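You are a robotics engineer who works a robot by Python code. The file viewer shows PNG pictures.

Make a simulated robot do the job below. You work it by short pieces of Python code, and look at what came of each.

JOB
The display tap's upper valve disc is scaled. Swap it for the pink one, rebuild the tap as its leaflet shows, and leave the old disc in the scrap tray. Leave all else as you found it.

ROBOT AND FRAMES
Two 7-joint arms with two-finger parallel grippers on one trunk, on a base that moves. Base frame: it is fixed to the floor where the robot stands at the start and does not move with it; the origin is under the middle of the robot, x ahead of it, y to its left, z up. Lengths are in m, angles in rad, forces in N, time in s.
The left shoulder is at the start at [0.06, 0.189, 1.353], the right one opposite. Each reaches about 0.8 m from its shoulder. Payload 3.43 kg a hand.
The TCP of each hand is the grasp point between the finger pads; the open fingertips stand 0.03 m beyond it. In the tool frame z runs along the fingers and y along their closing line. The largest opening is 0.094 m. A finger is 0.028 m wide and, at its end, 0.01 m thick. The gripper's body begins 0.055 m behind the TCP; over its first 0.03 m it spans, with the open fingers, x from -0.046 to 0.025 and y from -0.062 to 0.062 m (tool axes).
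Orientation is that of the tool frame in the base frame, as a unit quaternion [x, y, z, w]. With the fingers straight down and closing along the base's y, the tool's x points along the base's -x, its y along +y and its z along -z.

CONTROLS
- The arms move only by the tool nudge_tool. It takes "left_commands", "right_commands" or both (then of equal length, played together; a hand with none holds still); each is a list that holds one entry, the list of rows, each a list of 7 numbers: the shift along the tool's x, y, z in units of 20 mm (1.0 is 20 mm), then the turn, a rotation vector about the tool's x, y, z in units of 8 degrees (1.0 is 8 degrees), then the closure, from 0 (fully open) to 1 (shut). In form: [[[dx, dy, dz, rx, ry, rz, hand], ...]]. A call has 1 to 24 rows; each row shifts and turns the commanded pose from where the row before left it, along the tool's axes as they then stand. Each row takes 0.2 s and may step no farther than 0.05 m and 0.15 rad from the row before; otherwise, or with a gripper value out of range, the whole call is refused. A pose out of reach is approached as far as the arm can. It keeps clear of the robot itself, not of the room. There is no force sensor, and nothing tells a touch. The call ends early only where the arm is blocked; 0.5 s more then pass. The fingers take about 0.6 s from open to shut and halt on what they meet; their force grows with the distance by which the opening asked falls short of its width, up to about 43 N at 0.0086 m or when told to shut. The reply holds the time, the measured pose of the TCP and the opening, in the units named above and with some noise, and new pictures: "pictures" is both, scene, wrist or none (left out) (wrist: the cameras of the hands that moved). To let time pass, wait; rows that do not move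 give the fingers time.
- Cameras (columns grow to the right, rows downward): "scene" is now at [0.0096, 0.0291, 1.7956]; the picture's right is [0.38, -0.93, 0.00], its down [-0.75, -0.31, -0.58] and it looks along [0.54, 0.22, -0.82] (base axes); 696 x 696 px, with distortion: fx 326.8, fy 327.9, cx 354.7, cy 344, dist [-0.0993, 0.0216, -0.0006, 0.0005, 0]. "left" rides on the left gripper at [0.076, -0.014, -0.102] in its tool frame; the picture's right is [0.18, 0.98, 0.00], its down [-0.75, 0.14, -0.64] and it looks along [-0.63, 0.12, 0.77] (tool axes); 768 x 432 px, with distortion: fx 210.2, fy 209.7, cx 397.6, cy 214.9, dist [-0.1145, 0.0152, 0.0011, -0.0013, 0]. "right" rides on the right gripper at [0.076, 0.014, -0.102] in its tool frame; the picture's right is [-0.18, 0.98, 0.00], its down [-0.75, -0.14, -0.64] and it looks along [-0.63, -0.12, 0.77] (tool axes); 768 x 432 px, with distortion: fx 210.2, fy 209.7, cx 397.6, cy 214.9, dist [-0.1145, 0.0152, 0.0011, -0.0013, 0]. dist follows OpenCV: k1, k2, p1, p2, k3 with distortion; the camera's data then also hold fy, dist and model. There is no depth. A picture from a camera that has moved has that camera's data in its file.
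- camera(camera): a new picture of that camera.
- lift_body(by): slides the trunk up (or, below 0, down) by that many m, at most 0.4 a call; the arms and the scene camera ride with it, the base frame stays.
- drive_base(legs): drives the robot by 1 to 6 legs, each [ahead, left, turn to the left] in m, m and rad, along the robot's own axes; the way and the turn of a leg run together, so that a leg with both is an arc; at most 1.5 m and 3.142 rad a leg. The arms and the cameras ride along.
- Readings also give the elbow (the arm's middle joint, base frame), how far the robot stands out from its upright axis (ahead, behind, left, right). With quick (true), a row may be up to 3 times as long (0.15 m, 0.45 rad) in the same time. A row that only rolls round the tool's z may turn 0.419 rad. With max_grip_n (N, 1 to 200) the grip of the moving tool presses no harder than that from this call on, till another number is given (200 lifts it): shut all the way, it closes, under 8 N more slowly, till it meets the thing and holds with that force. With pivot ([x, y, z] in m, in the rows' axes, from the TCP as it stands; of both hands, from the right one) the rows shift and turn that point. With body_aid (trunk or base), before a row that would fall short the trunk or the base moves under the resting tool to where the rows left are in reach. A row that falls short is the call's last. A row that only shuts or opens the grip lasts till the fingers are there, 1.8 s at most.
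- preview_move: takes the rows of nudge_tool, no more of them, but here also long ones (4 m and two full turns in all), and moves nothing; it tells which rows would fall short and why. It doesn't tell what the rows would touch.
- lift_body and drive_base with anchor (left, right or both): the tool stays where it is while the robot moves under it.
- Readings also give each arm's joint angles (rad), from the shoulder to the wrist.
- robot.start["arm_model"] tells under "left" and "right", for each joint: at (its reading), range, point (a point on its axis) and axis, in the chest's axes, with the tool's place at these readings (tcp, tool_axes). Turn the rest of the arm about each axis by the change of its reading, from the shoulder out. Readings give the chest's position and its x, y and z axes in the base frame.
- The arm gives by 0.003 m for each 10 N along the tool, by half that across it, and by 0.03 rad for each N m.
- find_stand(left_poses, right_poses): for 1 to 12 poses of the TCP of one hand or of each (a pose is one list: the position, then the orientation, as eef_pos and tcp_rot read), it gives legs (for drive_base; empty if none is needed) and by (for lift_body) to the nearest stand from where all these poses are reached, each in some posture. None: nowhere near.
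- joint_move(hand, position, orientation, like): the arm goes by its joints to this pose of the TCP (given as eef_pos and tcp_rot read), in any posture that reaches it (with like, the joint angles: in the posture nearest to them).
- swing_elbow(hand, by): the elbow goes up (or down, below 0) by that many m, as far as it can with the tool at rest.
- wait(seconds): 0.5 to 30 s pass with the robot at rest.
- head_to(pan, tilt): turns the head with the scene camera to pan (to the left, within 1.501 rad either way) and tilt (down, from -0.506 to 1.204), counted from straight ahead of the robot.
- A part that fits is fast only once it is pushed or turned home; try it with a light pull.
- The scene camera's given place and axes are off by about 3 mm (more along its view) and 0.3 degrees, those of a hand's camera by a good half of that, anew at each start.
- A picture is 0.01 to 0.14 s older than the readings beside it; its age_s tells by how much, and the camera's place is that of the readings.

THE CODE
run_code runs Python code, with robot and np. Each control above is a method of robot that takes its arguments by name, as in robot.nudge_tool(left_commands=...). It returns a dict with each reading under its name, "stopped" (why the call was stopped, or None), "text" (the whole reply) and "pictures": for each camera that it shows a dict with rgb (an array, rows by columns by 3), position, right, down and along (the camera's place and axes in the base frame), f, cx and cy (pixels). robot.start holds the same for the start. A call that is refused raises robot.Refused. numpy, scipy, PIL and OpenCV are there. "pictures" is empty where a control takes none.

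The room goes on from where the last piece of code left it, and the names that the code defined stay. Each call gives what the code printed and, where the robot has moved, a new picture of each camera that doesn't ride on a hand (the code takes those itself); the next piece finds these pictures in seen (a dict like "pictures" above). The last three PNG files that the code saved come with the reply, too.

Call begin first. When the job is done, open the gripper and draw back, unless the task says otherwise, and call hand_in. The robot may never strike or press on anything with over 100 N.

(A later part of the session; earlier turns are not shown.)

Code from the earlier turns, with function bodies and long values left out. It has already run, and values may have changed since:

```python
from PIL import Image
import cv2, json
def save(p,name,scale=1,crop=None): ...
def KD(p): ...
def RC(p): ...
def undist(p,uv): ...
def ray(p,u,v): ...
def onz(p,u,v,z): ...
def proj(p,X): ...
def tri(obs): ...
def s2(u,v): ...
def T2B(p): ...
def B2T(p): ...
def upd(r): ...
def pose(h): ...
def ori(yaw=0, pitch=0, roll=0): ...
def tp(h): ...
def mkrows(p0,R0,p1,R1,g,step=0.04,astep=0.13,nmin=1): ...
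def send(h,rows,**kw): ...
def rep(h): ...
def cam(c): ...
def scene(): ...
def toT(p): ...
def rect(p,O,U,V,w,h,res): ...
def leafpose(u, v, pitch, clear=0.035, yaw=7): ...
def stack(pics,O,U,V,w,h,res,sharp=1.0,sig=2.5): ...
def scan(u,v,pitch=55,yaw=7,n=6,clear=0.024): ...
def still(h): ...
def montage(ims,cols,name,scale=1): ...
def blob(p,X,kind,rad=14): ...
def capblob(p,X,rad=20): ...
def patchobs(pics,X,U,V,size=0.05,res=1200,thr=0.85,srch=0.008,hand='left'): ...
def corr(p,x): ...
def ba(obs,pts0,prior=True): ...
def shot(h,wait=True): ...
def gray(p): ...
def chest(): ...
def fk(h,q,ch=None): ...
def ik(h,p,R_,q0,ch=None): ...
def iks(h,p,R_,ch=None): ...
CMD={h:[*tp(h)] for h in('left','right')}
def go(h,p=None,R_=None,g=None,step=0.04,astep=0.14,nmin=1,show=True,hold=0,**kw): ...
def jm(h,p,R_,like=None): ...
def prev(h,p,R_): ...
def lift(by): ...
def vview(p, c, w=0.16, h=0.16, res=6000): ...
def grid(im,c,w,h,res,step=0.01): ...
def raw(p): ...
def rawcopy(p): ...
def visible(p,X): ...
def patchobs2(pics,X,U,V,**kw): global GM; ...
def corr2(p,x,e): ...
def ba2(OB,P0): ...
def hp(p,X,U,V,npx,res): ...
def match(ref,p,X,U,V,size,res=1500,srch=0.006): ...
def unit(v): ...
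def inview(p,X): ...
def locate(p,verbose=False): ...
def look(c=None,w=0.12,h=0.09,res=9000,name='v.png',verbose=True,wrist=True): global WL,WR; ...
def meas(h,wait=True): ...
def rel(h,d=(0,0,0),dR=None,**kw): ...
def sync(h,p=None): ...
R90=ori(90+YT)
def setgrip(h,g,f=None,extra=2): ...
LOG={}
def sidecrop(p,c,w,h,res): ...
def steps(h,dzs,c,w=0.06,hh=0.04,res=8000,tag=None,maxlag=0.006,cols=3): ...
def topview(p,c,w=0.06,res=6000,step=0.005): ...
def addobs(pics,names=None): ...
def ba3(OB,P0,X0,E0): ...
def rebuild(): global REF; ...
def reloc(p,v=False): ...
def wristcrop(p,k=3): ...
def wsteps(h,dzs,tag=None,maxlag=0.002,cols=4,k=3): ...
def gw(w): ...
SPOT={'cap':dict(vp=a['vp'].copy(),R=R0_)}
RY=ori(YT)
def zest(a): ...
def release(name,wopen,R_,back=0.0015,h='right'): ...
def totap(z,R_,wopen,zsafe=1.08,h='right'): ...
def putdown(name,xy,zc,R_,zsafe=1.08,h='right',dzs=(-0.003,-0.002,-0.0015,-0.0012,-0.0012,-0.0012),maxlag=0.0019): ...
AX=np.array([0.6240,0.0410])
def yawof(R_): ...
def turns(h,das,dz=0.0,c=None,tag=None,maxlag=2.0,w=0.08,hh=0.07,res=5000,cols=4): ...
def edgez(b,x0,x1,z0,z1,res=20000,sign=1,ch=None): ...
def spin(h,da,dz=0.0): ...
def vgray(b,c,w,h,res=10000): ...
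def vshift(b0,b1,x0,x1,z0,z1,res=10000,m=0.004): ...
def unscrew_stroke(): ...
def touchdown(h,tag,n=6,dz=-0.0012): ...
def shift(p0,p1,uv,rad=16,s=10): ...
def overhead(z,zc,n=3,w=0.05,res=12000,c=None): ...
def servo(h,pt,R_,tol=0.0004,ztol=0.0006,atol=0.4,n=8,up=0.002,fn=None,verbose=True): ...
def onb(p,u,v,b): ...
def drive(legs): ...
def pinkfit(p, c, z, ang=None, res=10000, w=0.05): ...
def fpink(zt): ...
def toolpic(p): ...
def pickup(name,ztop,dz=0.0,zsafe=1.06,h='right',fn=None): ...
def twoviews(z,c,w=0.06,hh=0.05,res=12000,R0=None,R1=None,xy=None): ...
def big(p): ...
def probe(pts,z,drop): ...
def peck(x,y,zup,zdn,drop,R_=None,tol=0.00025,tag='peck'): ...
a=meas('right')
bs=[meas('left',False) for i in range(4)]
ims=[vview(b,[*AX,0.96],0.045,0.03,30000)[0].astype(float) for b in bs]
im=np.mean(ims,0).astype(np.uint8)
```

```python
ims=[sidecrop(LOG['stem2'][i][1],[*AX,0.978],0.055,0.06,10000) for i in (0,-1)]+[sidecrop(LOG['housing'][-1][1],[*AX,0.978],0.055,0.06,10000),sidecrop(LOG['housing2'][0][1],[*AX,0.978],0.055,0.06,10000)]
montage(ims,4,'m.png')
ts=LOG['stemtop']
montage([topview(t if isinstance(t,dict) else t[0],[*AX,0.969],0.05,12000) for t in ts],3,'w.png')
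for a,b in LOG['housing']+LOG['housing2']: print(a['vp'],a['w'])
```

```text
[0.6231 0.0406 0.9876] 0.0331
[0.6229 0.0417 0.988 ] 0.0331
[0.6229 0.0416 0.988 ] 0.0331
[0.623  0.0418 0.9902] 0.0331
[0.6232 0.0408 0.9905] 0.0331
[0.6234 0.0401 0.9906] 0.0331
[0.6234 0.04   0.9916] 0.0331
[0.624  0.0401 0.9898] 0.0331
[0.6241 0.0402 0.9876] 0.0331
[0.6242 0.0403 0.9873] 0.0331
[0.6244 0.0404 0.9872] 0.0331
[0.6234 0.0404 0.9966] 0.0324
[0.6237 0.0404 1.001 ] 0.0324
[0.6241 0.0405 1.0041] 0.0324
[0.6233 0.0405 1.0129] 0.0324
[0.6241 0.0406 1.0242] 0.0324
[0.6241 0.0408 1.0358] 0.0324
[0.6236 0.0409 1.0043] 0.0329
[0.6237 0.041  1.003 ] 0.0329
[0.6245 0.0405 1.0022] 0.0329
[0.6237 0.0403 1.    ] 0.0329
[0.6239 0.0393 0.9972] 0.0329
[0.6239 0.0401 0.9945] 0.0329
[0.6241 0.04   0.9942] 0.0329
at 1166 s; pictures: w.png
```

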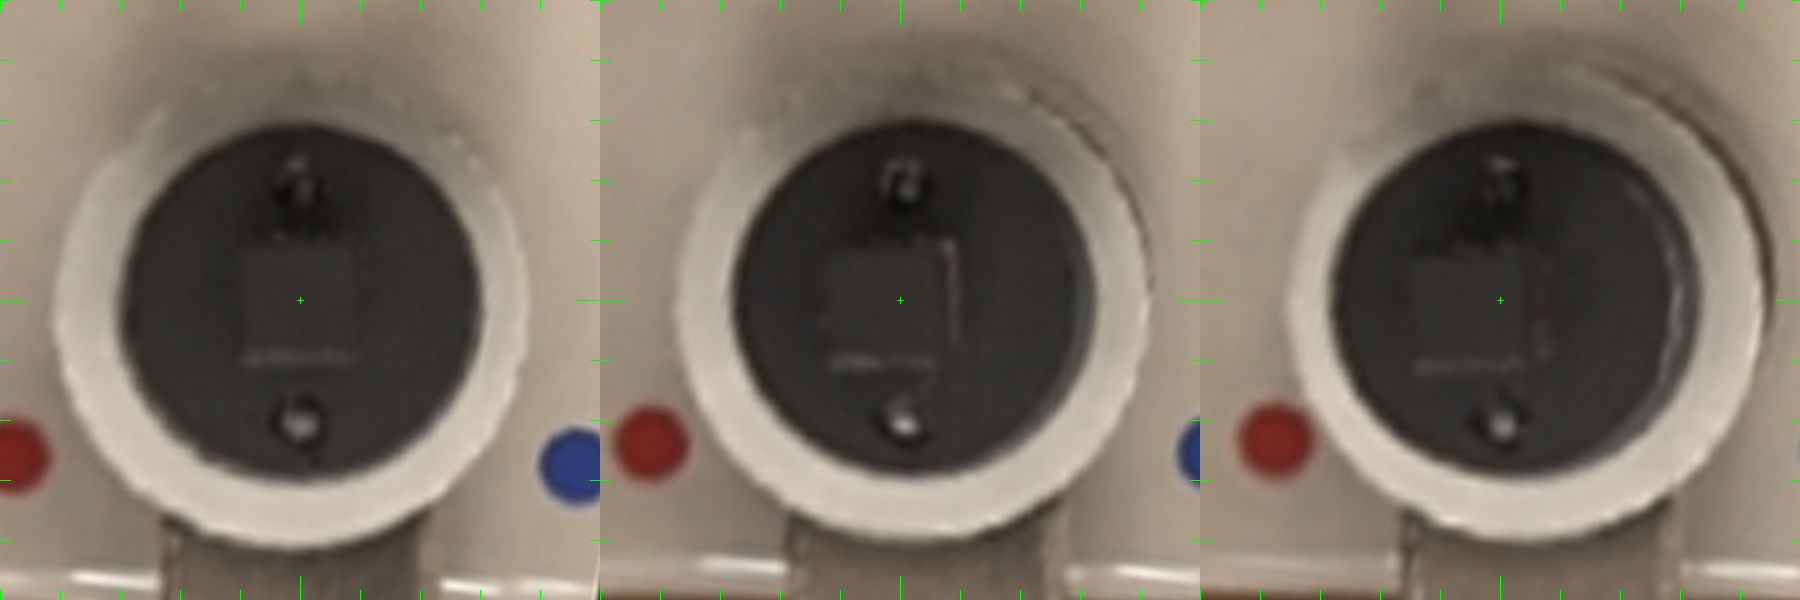

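View m.png

```text
The path m.png is not an absolute path, it should start with `/`. Maybe you meant /m.png?
```

```python
ims=[sidecrop(LOG['stem2'][i][1],[*AX,0.978],0.055,0.06,9000) for i in (0,-1)]+[sidecrop(LOG['housing'][-1][1],[*AX,0.978],0.055,0.06,9000),sidecrop(LOG['housing2'][0][1],[*AX,0.978],0.055,0.06,9000)]
montage(ims,4,'s.png')
import os; print(os.getcwd())
```

```text
/workdir/runs/start0
at 1166 s; pictures: s.png
```

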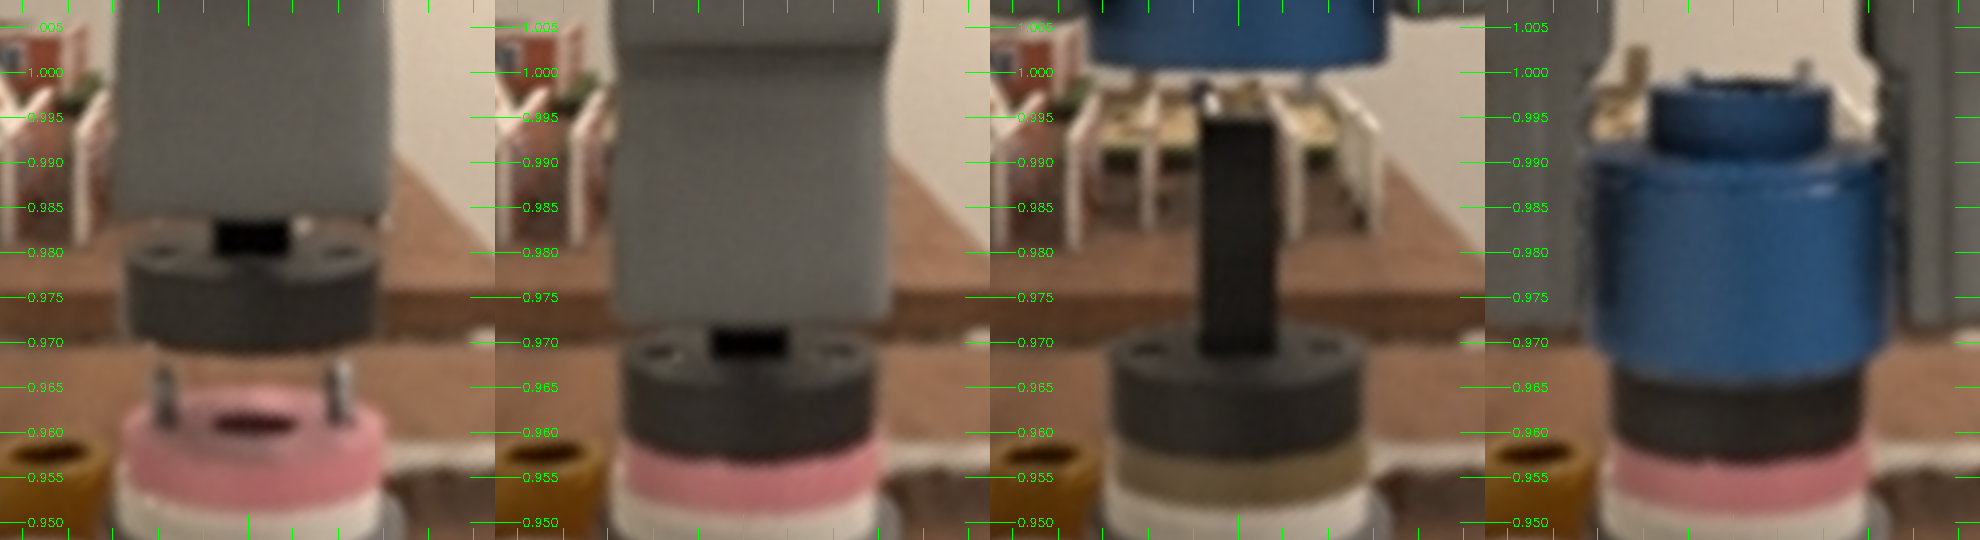

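```python
LOG['peck']=[]
go('right',[0.6238,0.0400,0.9975],R90,show=False,nmin=3); a=meas('right'); print(a['vp'])
if a['vp'][2]<0.9985:
  for y in (0.0407,0.0411,0.0415):
    if peck(0.6238,y,0.9972,0.9925,0.9936): break
  montage([sidecrop(b,[*AX,0.972],0.055,0.06,9000) for a,b in LOG['peck']],4,'m.png')
  montage([wristcrop(a,4) for a,b in LOG['peck']],4,'w.png')
```

```text
[0.6239 0.0396 0.9968]
  servo 1 e [-0.17 -0.17  0.18] deg [ 0.1  -0.14  0.14] nf 9 OK
aim 0.6238 0.0407 -> vp [0.624  0.0408 0.9944] w 0.0329 
  servo 5 e [-0.67  0.45 -0.14] deg [0.07 0.2  0.12] nf 9 
aim 0.6238 0.0411 -> vp [0.6244 0.0408 0.9948] w 0.0329 
  servo 5 e [-0.43  0.47 -0.28] deg [ 0.   -0.09 -0.09] nf 9 
aim 0.6238 0.0415 -> vp [0.6234 0.0411 0.9927] w 0.0329 DROP
at 1190 s; pictures: scene, m.png
```

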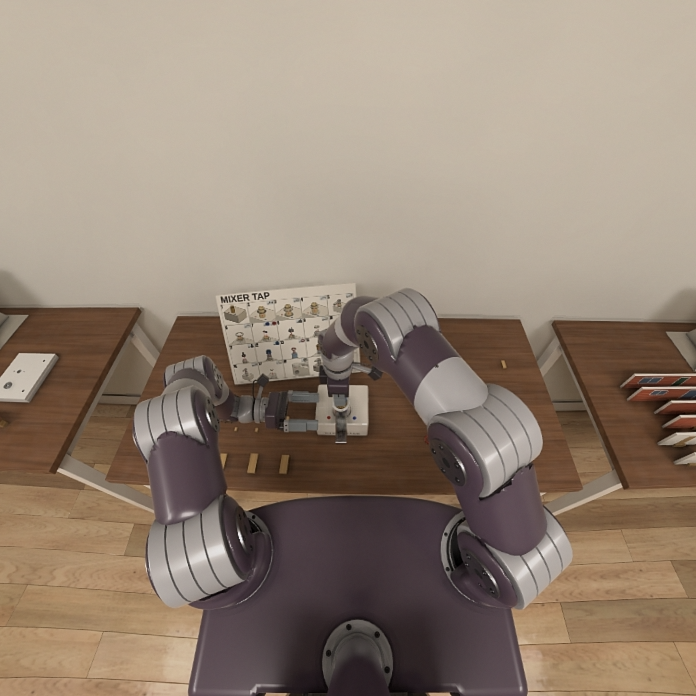

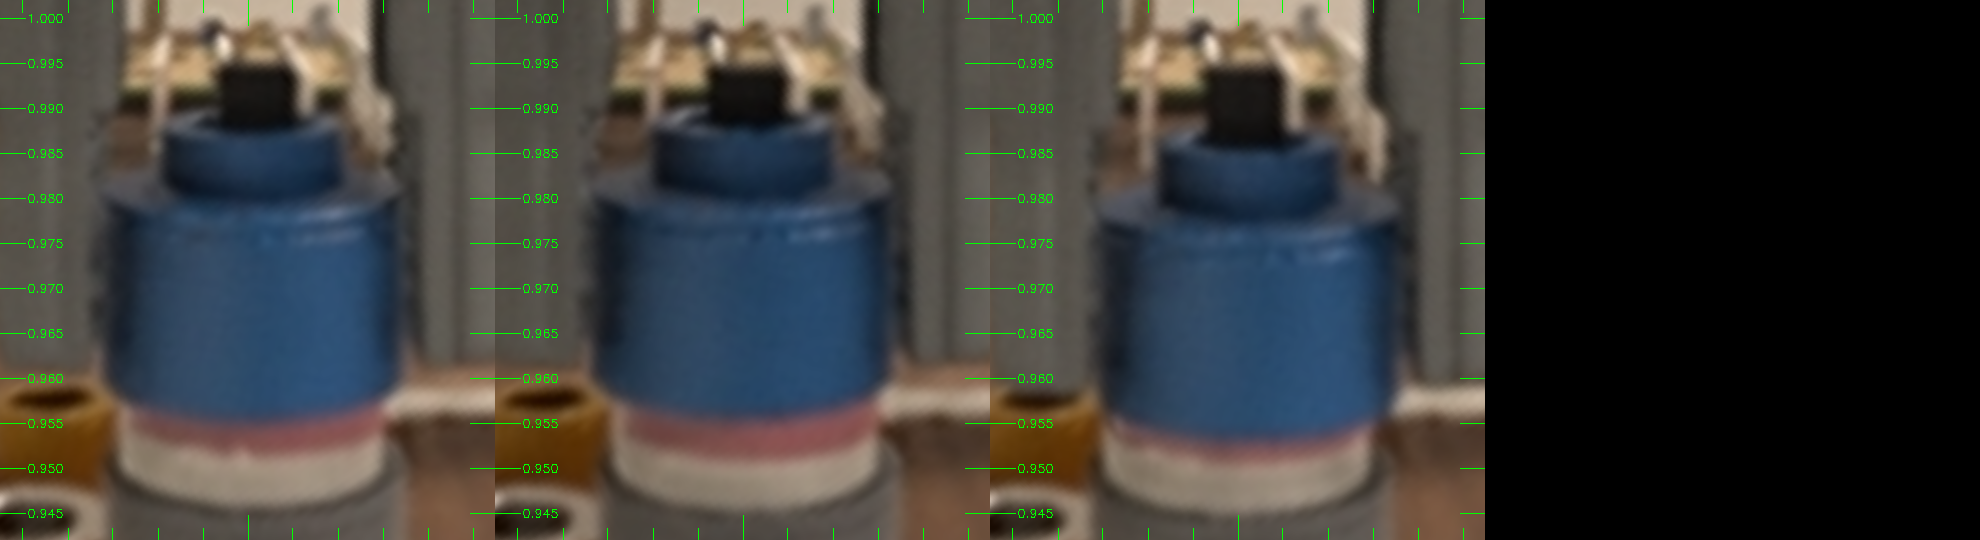

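```python
go('right',[0.6247,0.0410,0.9922],R90,show=False,nmin=2); a=meas('right'); print(a['vp'])
steps('right',[-0.0015,-0.0015,-0.0015],[*AX,0.965],w=0.055,hh=0.06,res=9000,tag='h4',cols=4,maxlag=0.0016)
```

```text
[0.6245 0.041  0.9929]
cmd z 0.9907 vp [0.6255 0.0411 0.9906] lag [-0.8 -0.1  0.1] w 0.0329 tilt [0.04 0.06 0.05]
cmd z 0.9892 vp [0.6256 0.0408 0.9893] lag [-0.9  0.2 -0.1] w 0.0329 tilt [0.12 0.11 0.12]
cmd z 0.9877 vp [0.6255 0.041  0.9882] lag [-0.8 -0.  -0.5] w 0.0329 tilt [0.05 0.05 0.08]
at 1195 s; pictures: scene, m.png
```

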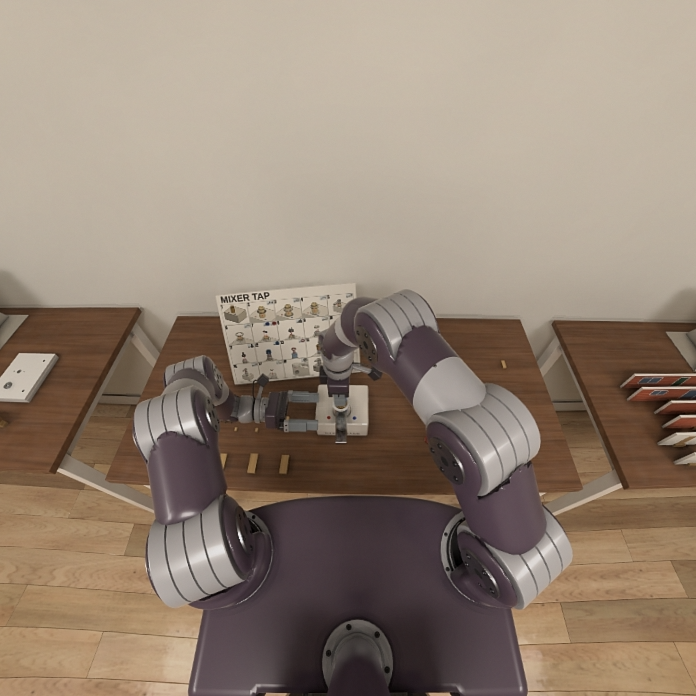

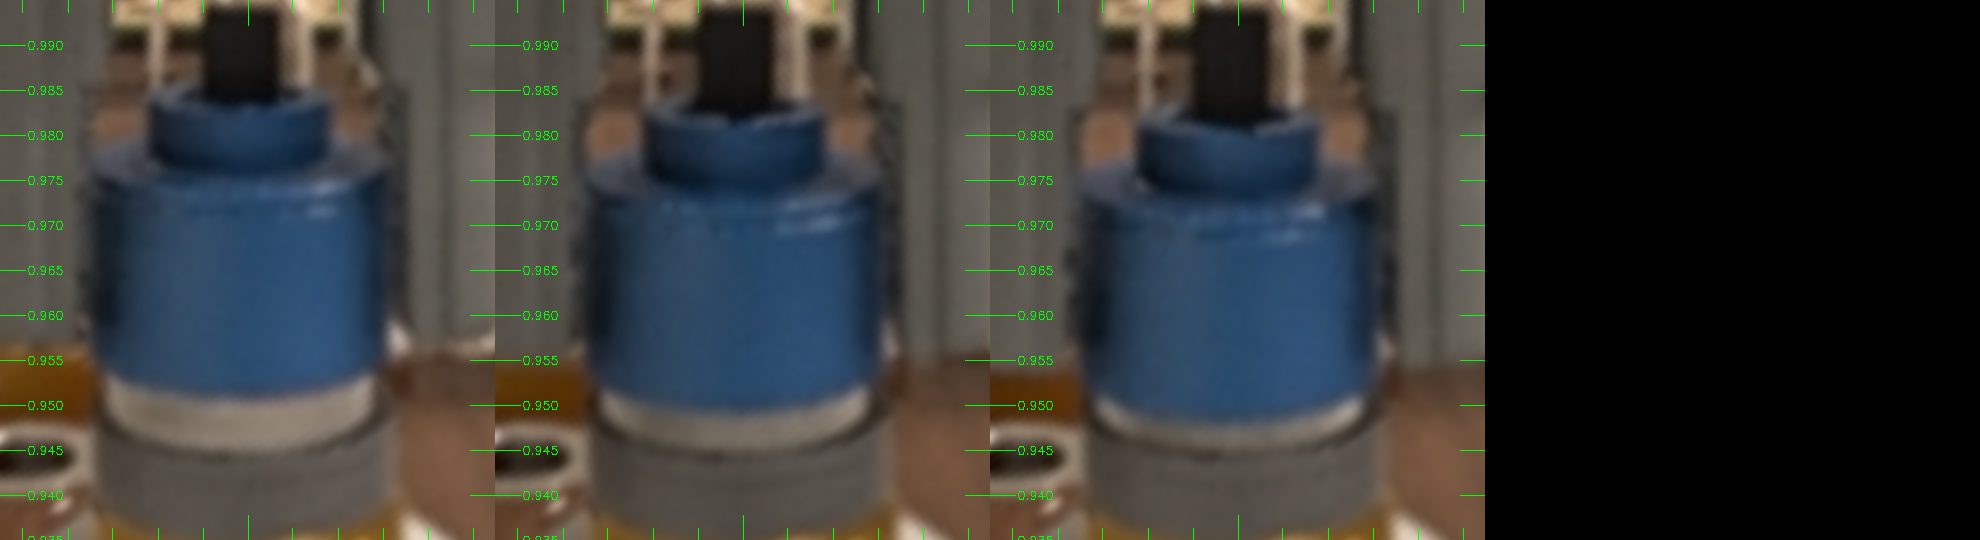

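```python
go('right',[0.6240,0.0410,0.9875],R90,show=False,nmin=2); a=meas('right'); print(a['vp'])
steps('right',[-0.0015,-0.0015,-0.0015,-0.0015],[*AX,0.962],w=0.055,hh=0.06,res=9000,tag='h5',cols=4,maxlag=0.004)
```

```text
[0.6247 0.041  0.9884]
cmd z 0.9860 vp [0.6243 0.0411 0.9872] lag [-0.3 -0.1 -1.2] w 0.0329 tilt [0.02 0.12 0.06]
cmd z 0.9845 vp [0.6246 0.0411 0.9855] lag [-0.6 -0.1 -1. ] w 0.0329 tilt [-0.02  0.15  0.06]
cmd z 0.9830 vp [0.6244 0.0412 0.9854] lag [-0.4 -0.2 -2.4] w 0.0329 tilt [-0.05  0.06  0.08]
cmd z 0.9815 vp [0.6244 0.0413 0.9854] lag [-0.4 -0.3 -3.9] w 0.0329 tilt [-0.07  0.12  0.07]
at 1200 s; pictures: scene, m.png
```

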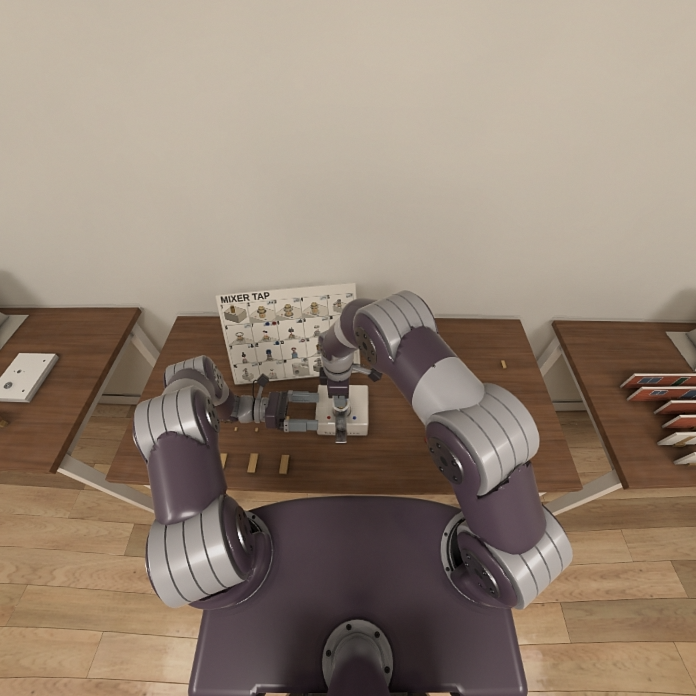

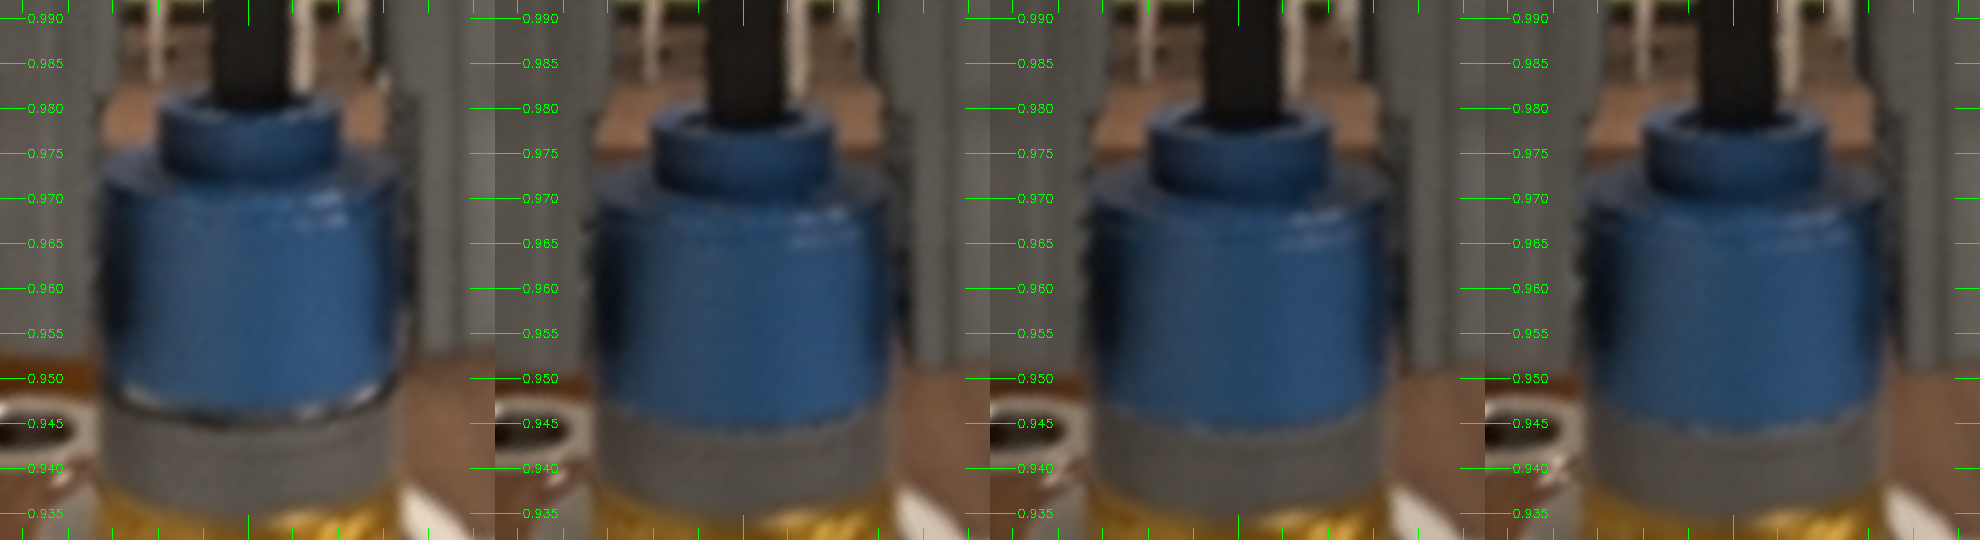

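```python
rel('right',(0.0002,0.0002,-0.0015),nmin=2); a=meas('right'); print(a['vp'])
steps('right',[0.005,0.0015,0.0012,-0.0035],[*AX,0.955],w=0.055,hh=0.06,res=9000,tag='h6',cols=4,maxlag=0.004)
```

```text
right at [0.6232 0.0405 0.9847] err mm [-1.  -0.7  4.7] deg [0.02 0.16 0.02] w 0.0329
[0.6245 0.0413 0.9854]
cmd z 0.9850 vp [0.6246 0.0413 0.9855] lag [-0.4 -0.1 -0.5] w 0.0329 tilt [-0.03  0.15  0.07]
cmd z 0.9865 vp [0.6244 0.0412 0.987 ] lag [-0.2 -0.  -0.5] w 0.0329 tilt [-0.01  0.06  0.05]
cmd z 0.9877 vp [0.6246 0.0408 0.9883] lag [-0.4  0.4 -0.6] w 0.0329 tilt [0.11 0.04 0.13]
cmd z 0.9842 vp [0.6248 0.0411 0.9849] lag [-0.6  0.1 -0.7] w 0.0329 tilt [0.07 0.01 0.07]
at 1206 s; pictures: scene, m.png
```

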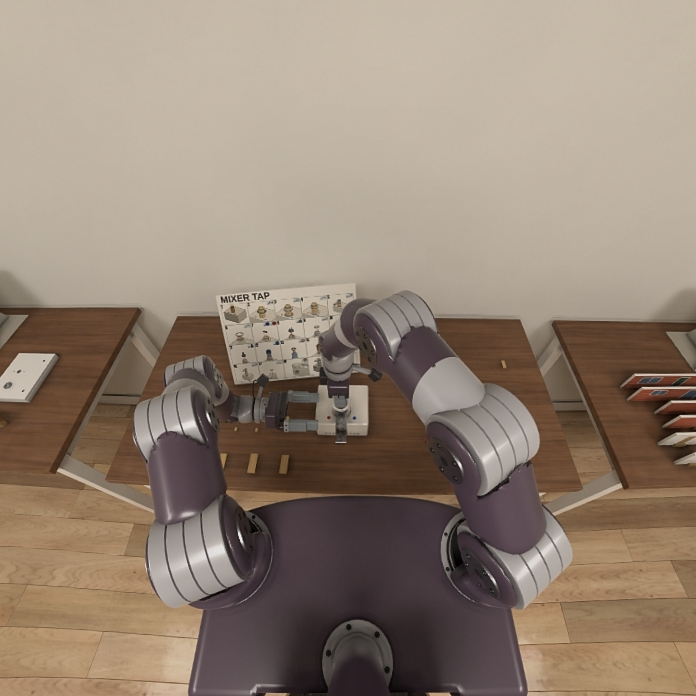

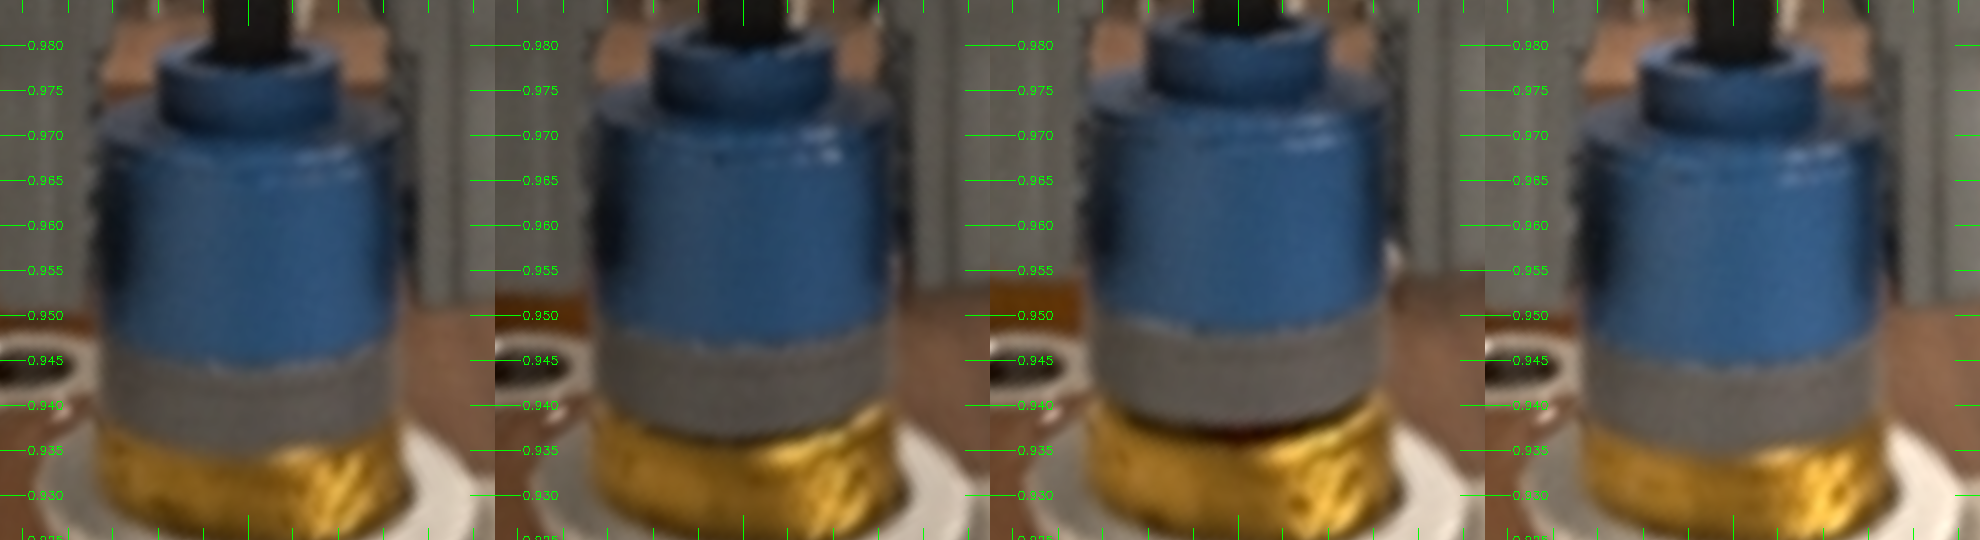

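```python
rel('right',(0,0,-0.0015),nmin=2); a=meas('right'); print(a['vp'])
rel('right',(0,0,0.002),nmin=2)
setgrip('right',gw(0.050),None,3)
sync('right'); go('right',[*AX,1.06],R90,show=False)
b=meas('left')
LOG['housed']=[b]
ims=[sidecrop(LOG['ring'][-1][1],[*AX,0.962],0.055,0.075,10000),sidecrop(b,[*AX,0.962],0.055,0.075,10000)]
montage(ims,2,'m.png')
```

```text
[0.6248 0.0415 0.9852]
right width 0.0499
at 1210 s; pictures: scene, m.png
```

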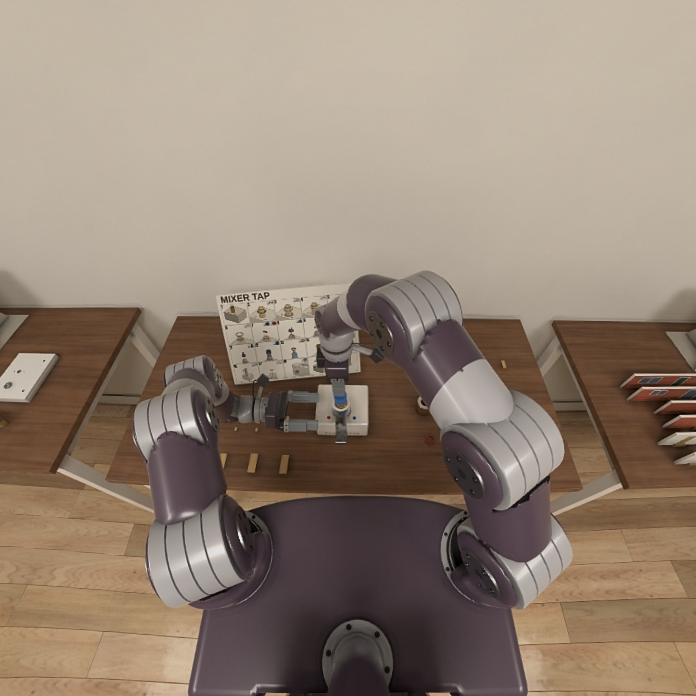

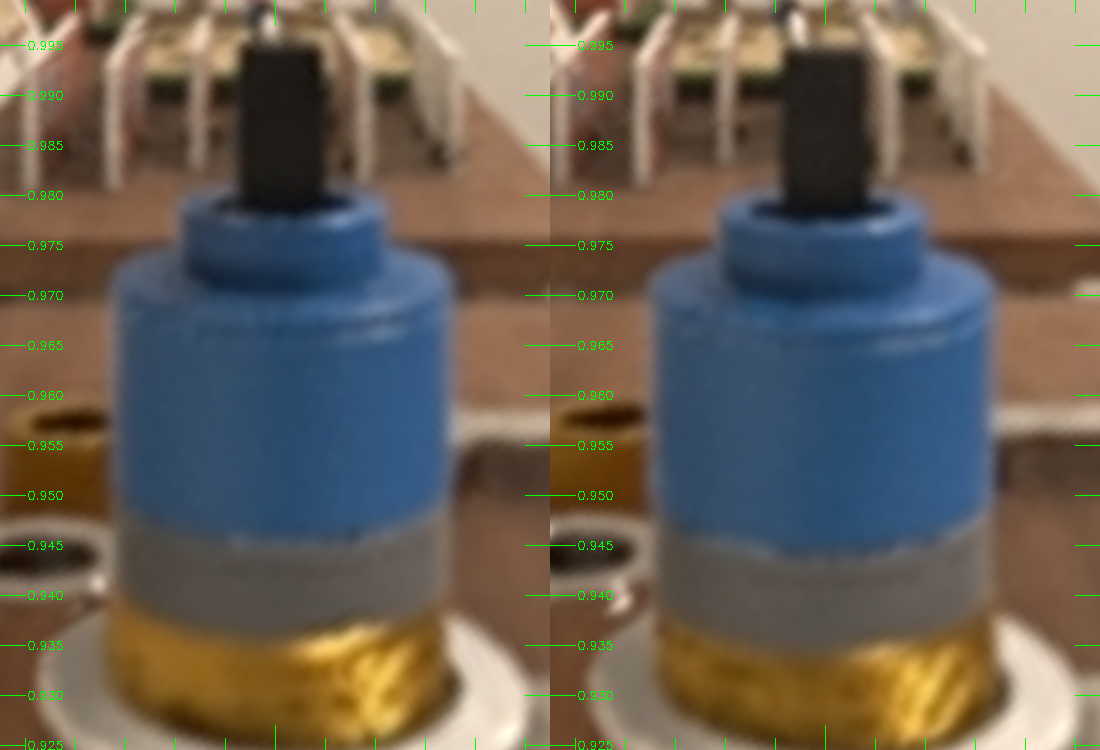

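```python
print({k:v for k,v in SPOT['ring'].items() if k!='pics'})
p=pickup('ring',0.806)
```

```text
{'vp': array([ 0.57  , -0.2163,  0.8308]), 'R': array([[-0.9999,  0.0166,  0.    ],
       [ 0.0166,  0.9999,  0.    ],
       [ 0.    ,  0.    , -1.    ]]), 'wopen': 0.042}
right at [ 0.5673 -0.2189  1.0589] err mm [-2.6 -2.9 -1.1] deg [ 0.37  0.17 -0.38] w 0.0418
  servo 0 e [-0.55 -0.72 -0.8 ] deg [ 0.19 -0.14 -0.29] nf 2 OK
  servo 0 e [-0.8   0.51 -3.6 ] deg [ 0.16 -0.05 -0.28] nf 2 
  servo 1 e [-0.09 -0.9   0.33] deg [ 0.19 -0.01 -0.27] nf 2 
  servo 2 e [ 0.39 -0.48 -0.15] deg [ 0.19 -0.01 -0.27] nf 2 
  servo 3 e [ 0.56 -0.25 -0.36] deg [ 0.13 -0.16  0.15] nf 2 
  servo 4 e [-0.07 -0.21 -1.51] deg [ 0.27 -0.14  0.24] nf 2 
  servo 5 e [ 0.74  0.61 -0.63] deg [-0.26  0.28  0.23] nf 3 
  servo 6 e [ 0.56  0.06 -0.22] deg [-0.23  0.23  0.21] nf 3 OK
at 1228 s; pictures: scene, m.png
```

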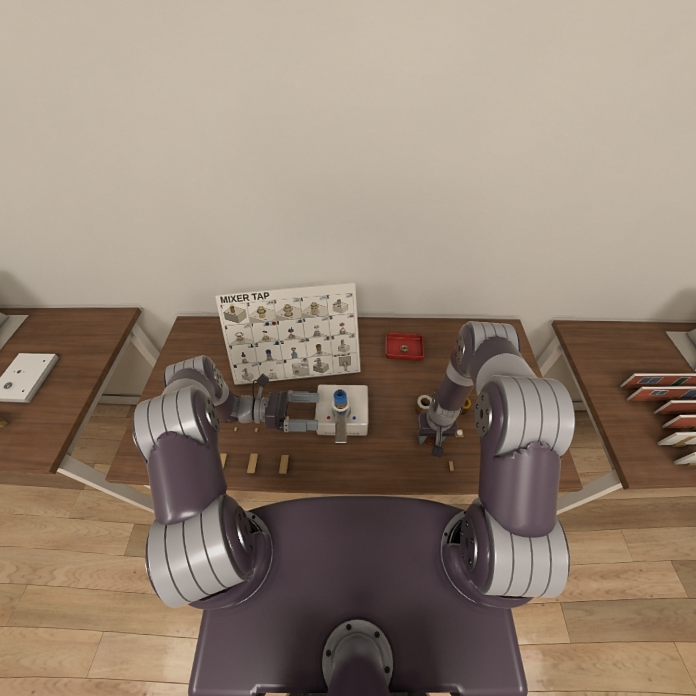

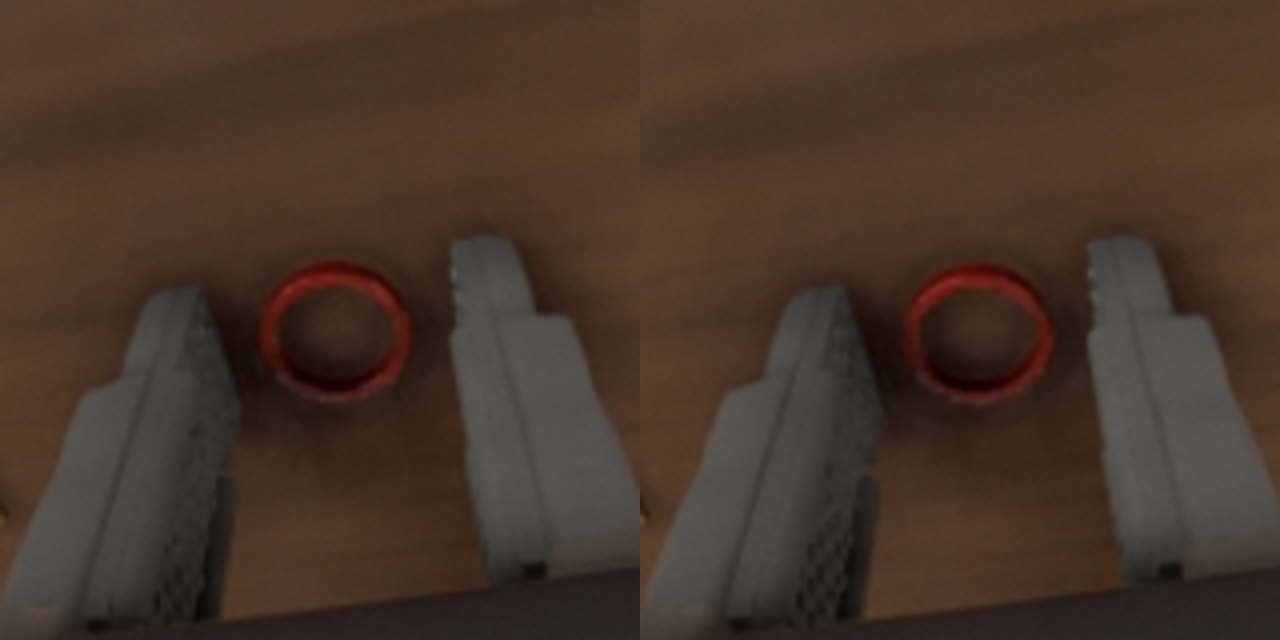

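```python
setgrip('right',1.0,18,5)
a=meas('right'); print(a['vp'],a['w'])
rel('right',(0,0,0.01),nmin=3); a2=meas('right'); print(a2['vp'],a2['w'])
save(np.hstack([wristcrop(a,3),wristcrop(a2,3)]),'w.png')
if abs(a2['w']-0.0257)<0.002:
    totap(1.04,RY,None)
    a=twoviews(1.034,0.995,0.05,0.05,12000)
```

```text
right width 0.0253
[ 0.57   -0.215   0.8306] 0.0253
[ 0.5706 -0.2159  0.8399] 0.0253
vp [0.6244 0.0411 1.034 ] tilt [-0.12 -0.06 -0.38] 6
vp [0.624  0.0411 1.0334] tilt [-0.15  0.15 -0.18] 8
at 1244 s; pictures: scene, w.png, m.png
```

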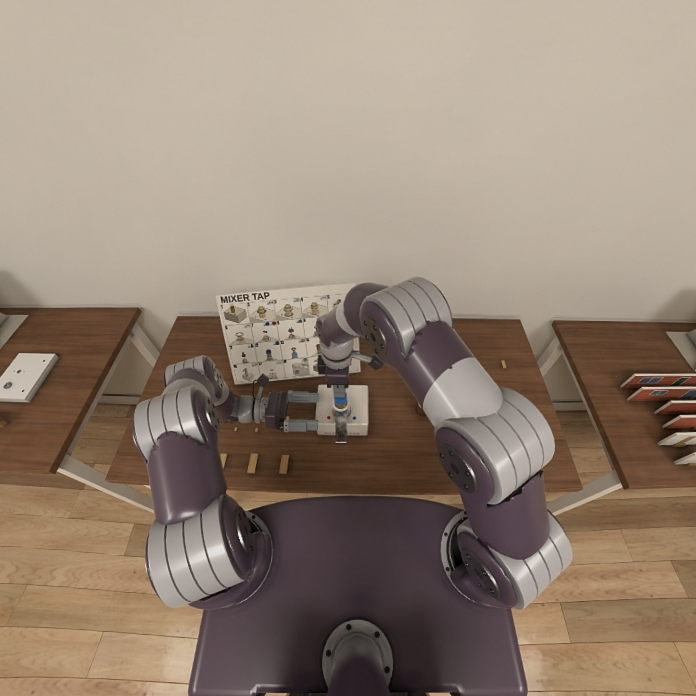

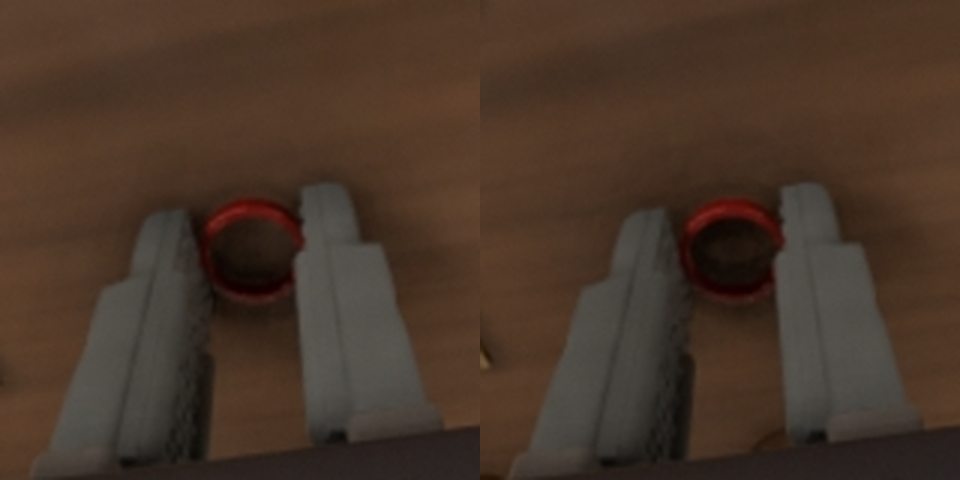

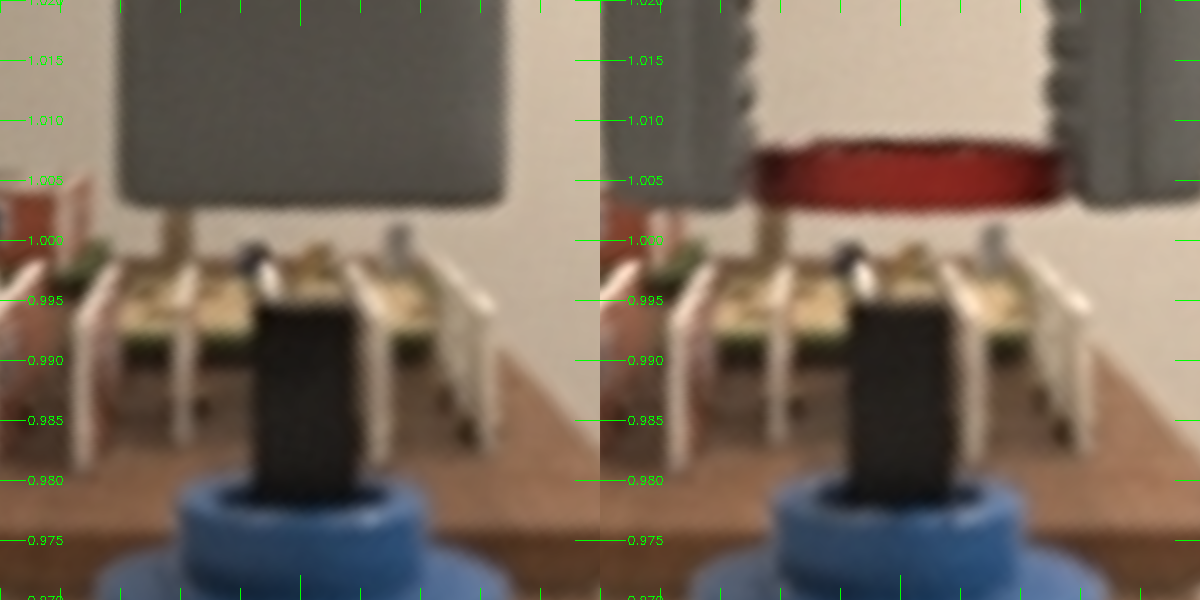

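```python
for a,b in LOG['ring']: print(a['vp'],a['w'],yawof(a['vR']))
go('right',[0.6247,0.0411,1.0125],R90,show=False,nmin=4)
a=meas('right'); b=meas('left',False); print(a['vp'])
def wz(p,k=10,u0=365,v0=150,n=60): return np.array(Image.fromarray(p['rgb'][v0:v0+n,u0:u0+n]).resize((n*k,n*k),Image.LANCZOS))
i=int(np.argmin([abs(x[0]['vp'][2]-a['vp'][2]) for x in LOG['ring']]))
save(np.vstack([np.hstack([wz(LOG['ring'][i][0]),wz(a)]),np.hstack([sidecrop(LOG['ring'][i][1],[*AX,0.98],0.05,0.03,12000),sidecrop(b,[*AX,0.98],0.05,0.03,12000)])]),'m.png'); print(i)
```

```text
[0.6227 0.0407 1.0036] 0.0257 89.033336702631
[0.6239 0.0398 1.0045] 0.0257 89.03169538737751
[0.6236 0.0403 1.0072] 0.0257 89.02945064253572
[0.6238 0.0404 1.0099] 0.0257 89.01767120980097
[0.6236 0.0405 1.0182] 0.0257 88.98323093343039
[0.6233 0.0403 1.0324] 0.0257 89.0132728954342
[0.6244 0.0411 1.0124]
3
at 1246 s; pictures: scene, m.png
```

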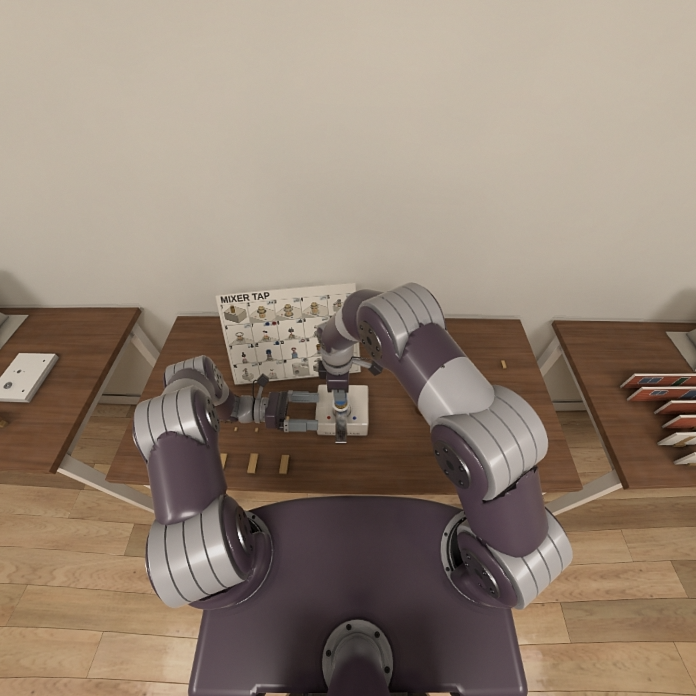

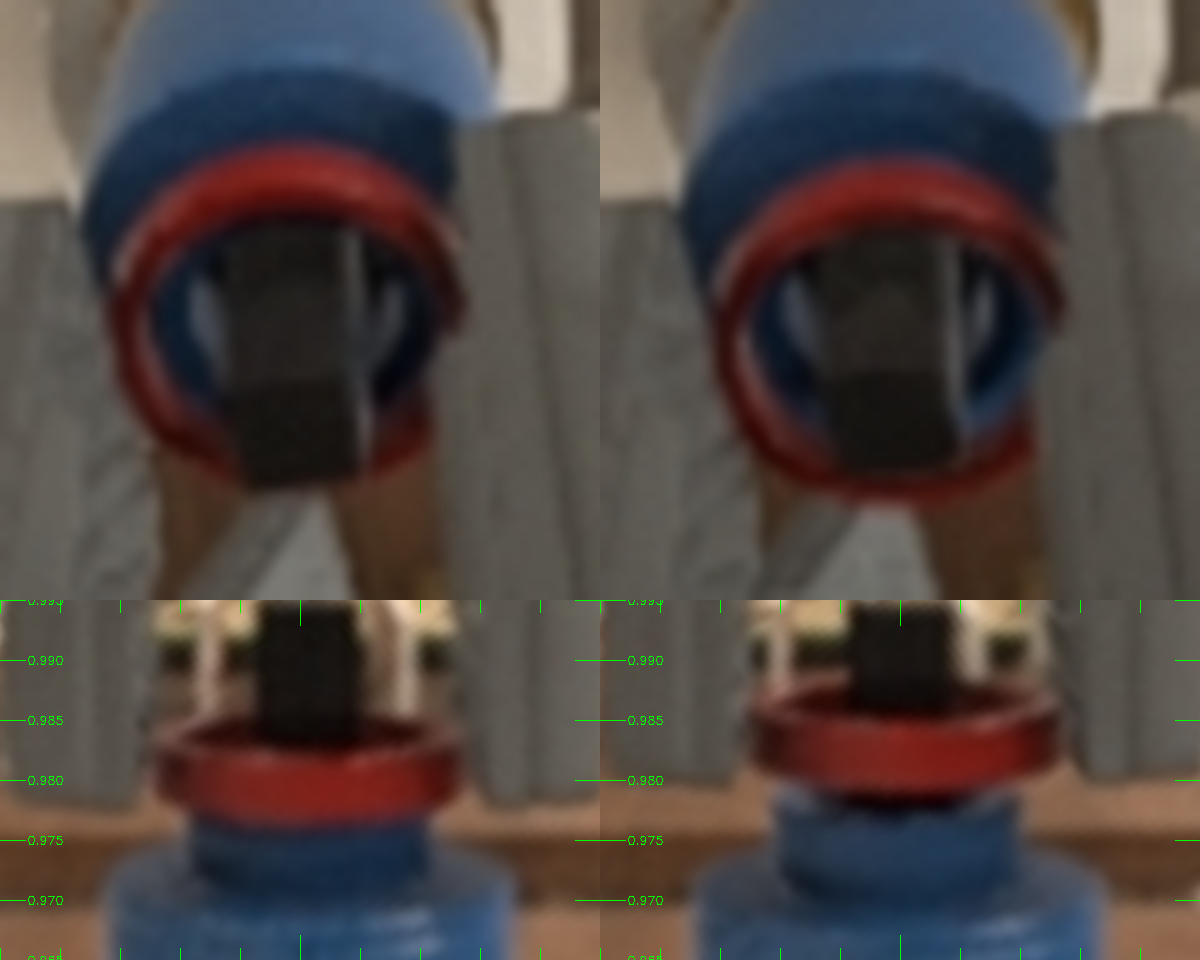

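```python
r=LOG['ring'][3][0]
def circ(im,c,w,res,xy,d,col=(0,255,255)):
    n=im.shape[0]; u=n/2-(xy[1]-c[1])*res; v=n/2-(xy[0]-c[0])*res
    for t in np.arange(0,360,10): cv2.circle(im,(int(round(u+d/2*res*np.cos(np.radians(t)))),int(round(v+d/2*res*np.sin(np.radians(t))))),1,col,-1)
    return im
ims=[]
for p in (r,a):
    ims.append(circ(topview(p,[*AX,0.9718],0.044,14000),AX,0.044,14000,AX,0.033))
for p in (r,a):
    ims.append(circ(topview(p,[*AX,p['vp'][2]-0.0264],0.044,14000),AX,0.044,14000,AX,0.026))
montage(ims,2,'m.png')
```

```text
at 1246 s; pictures: m.png
```

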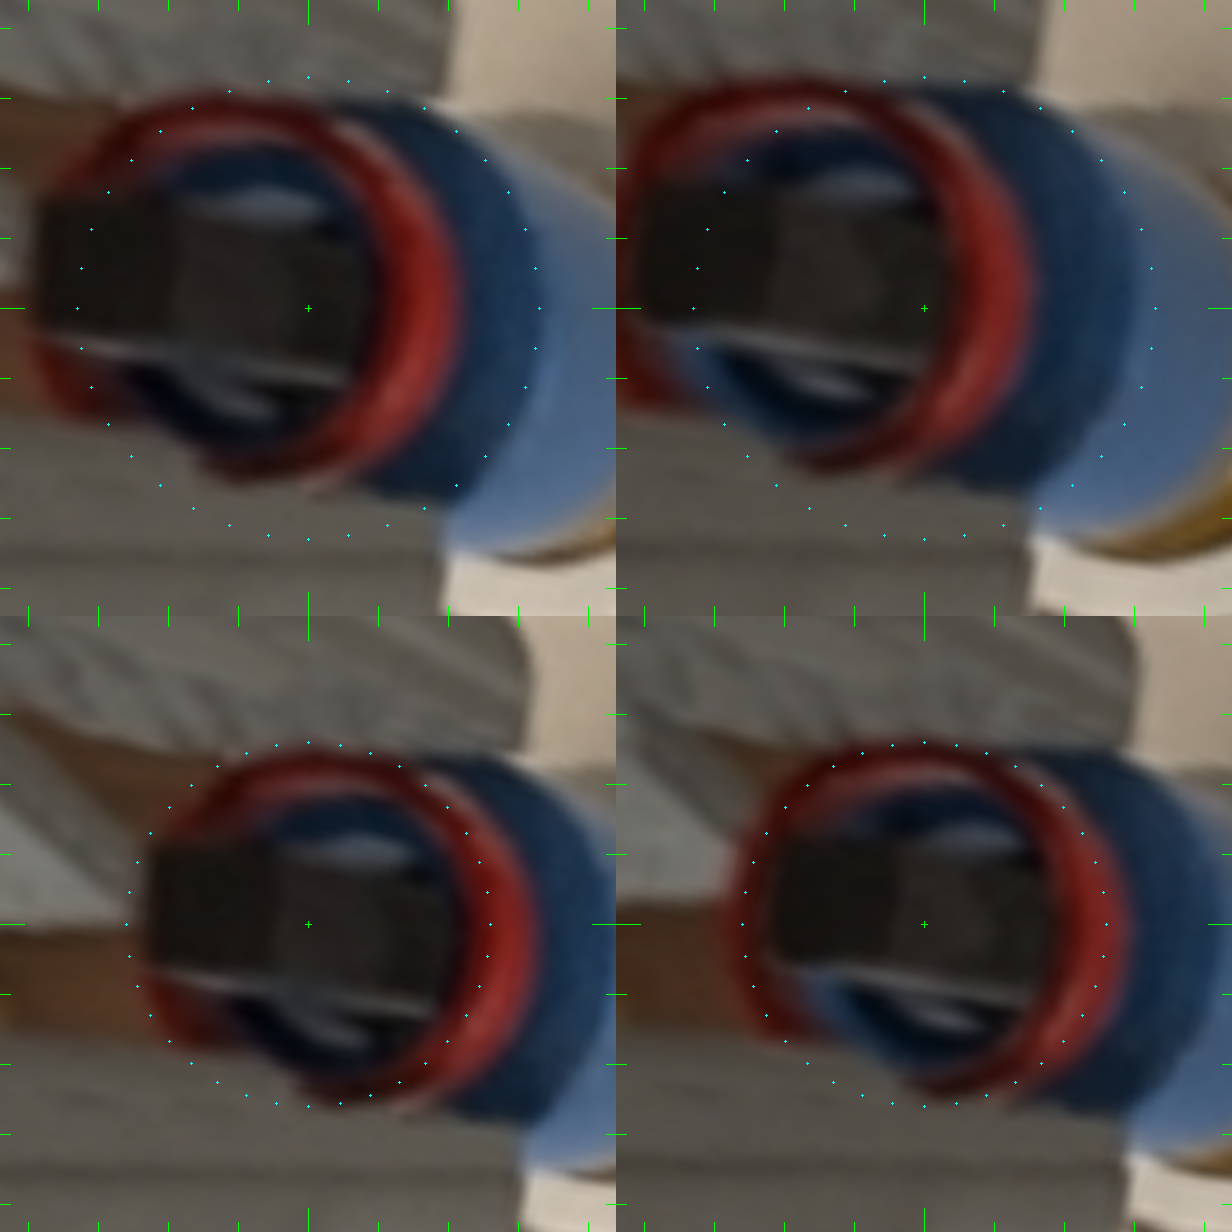

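```python
p=servo('right',[0.6251,0.0411,1.0112],R90,tol=0.0003,n=6,up=0.0015)
steps('right',[-0.0025,-0.002,-0.002,-0.002],[*AX,0.978],w=0.05,hh=0.035,res=9000,tag='ring2',cols=4,maxlag=0.0013)
```

```text
servo 0 e [ 0.77 -0.   -1.27] deg [ 0.13 -0.23  0.19] nf 8 
  servo 1 e [ 0.66  0.01 -1.59] deg [ 0.13 -0.24  0.19] nf 8 
  servo 2 e [ 1.08  0.7  -1.17] deg [ 0.17  0.33 -0.28] nf 9 
  servo 3 e [ 1.16  0.23 -0.69] deg [-0.04  0.24 -0.04] nf 9 
  servo 4 e [ 1.02  0.2  -0.19] deg [-0.04  0.24 -0.05] nf 9 
  servo 5 e [ 0.98  0.23 -0.4 ] deg [-0.04  0.24 -0.05] nf 9 
cmd z 1.0087 vp [0.6245 0.041  1.0096] lag [ 0.6  0.1 -0.9] w 0.0253 tilt [ 0.04 -0.14  0.03]
cmd z 1.0067 vp [0.6246 0.0408 1.0075] lag [ 0.5  0.3 -0.8] w 0.0253 tilt [ 0.03 -0.22  0.1 ]
cmd z 1.0047 vp [0.6246 0.042  1.005 ] lag [ 0.5 -0.9 -0.3] w 0.0253 tilt [ 0.03 -0.22  0.04]
cmd z 1.0027 vp [0.6247 0.0422 1.0032] lag [ 0.4 -1.1 -0.5] w 0.0253 tilt [-0.03 -0.2   0.02]
at 1259 s; pictures: scene, m.png
```

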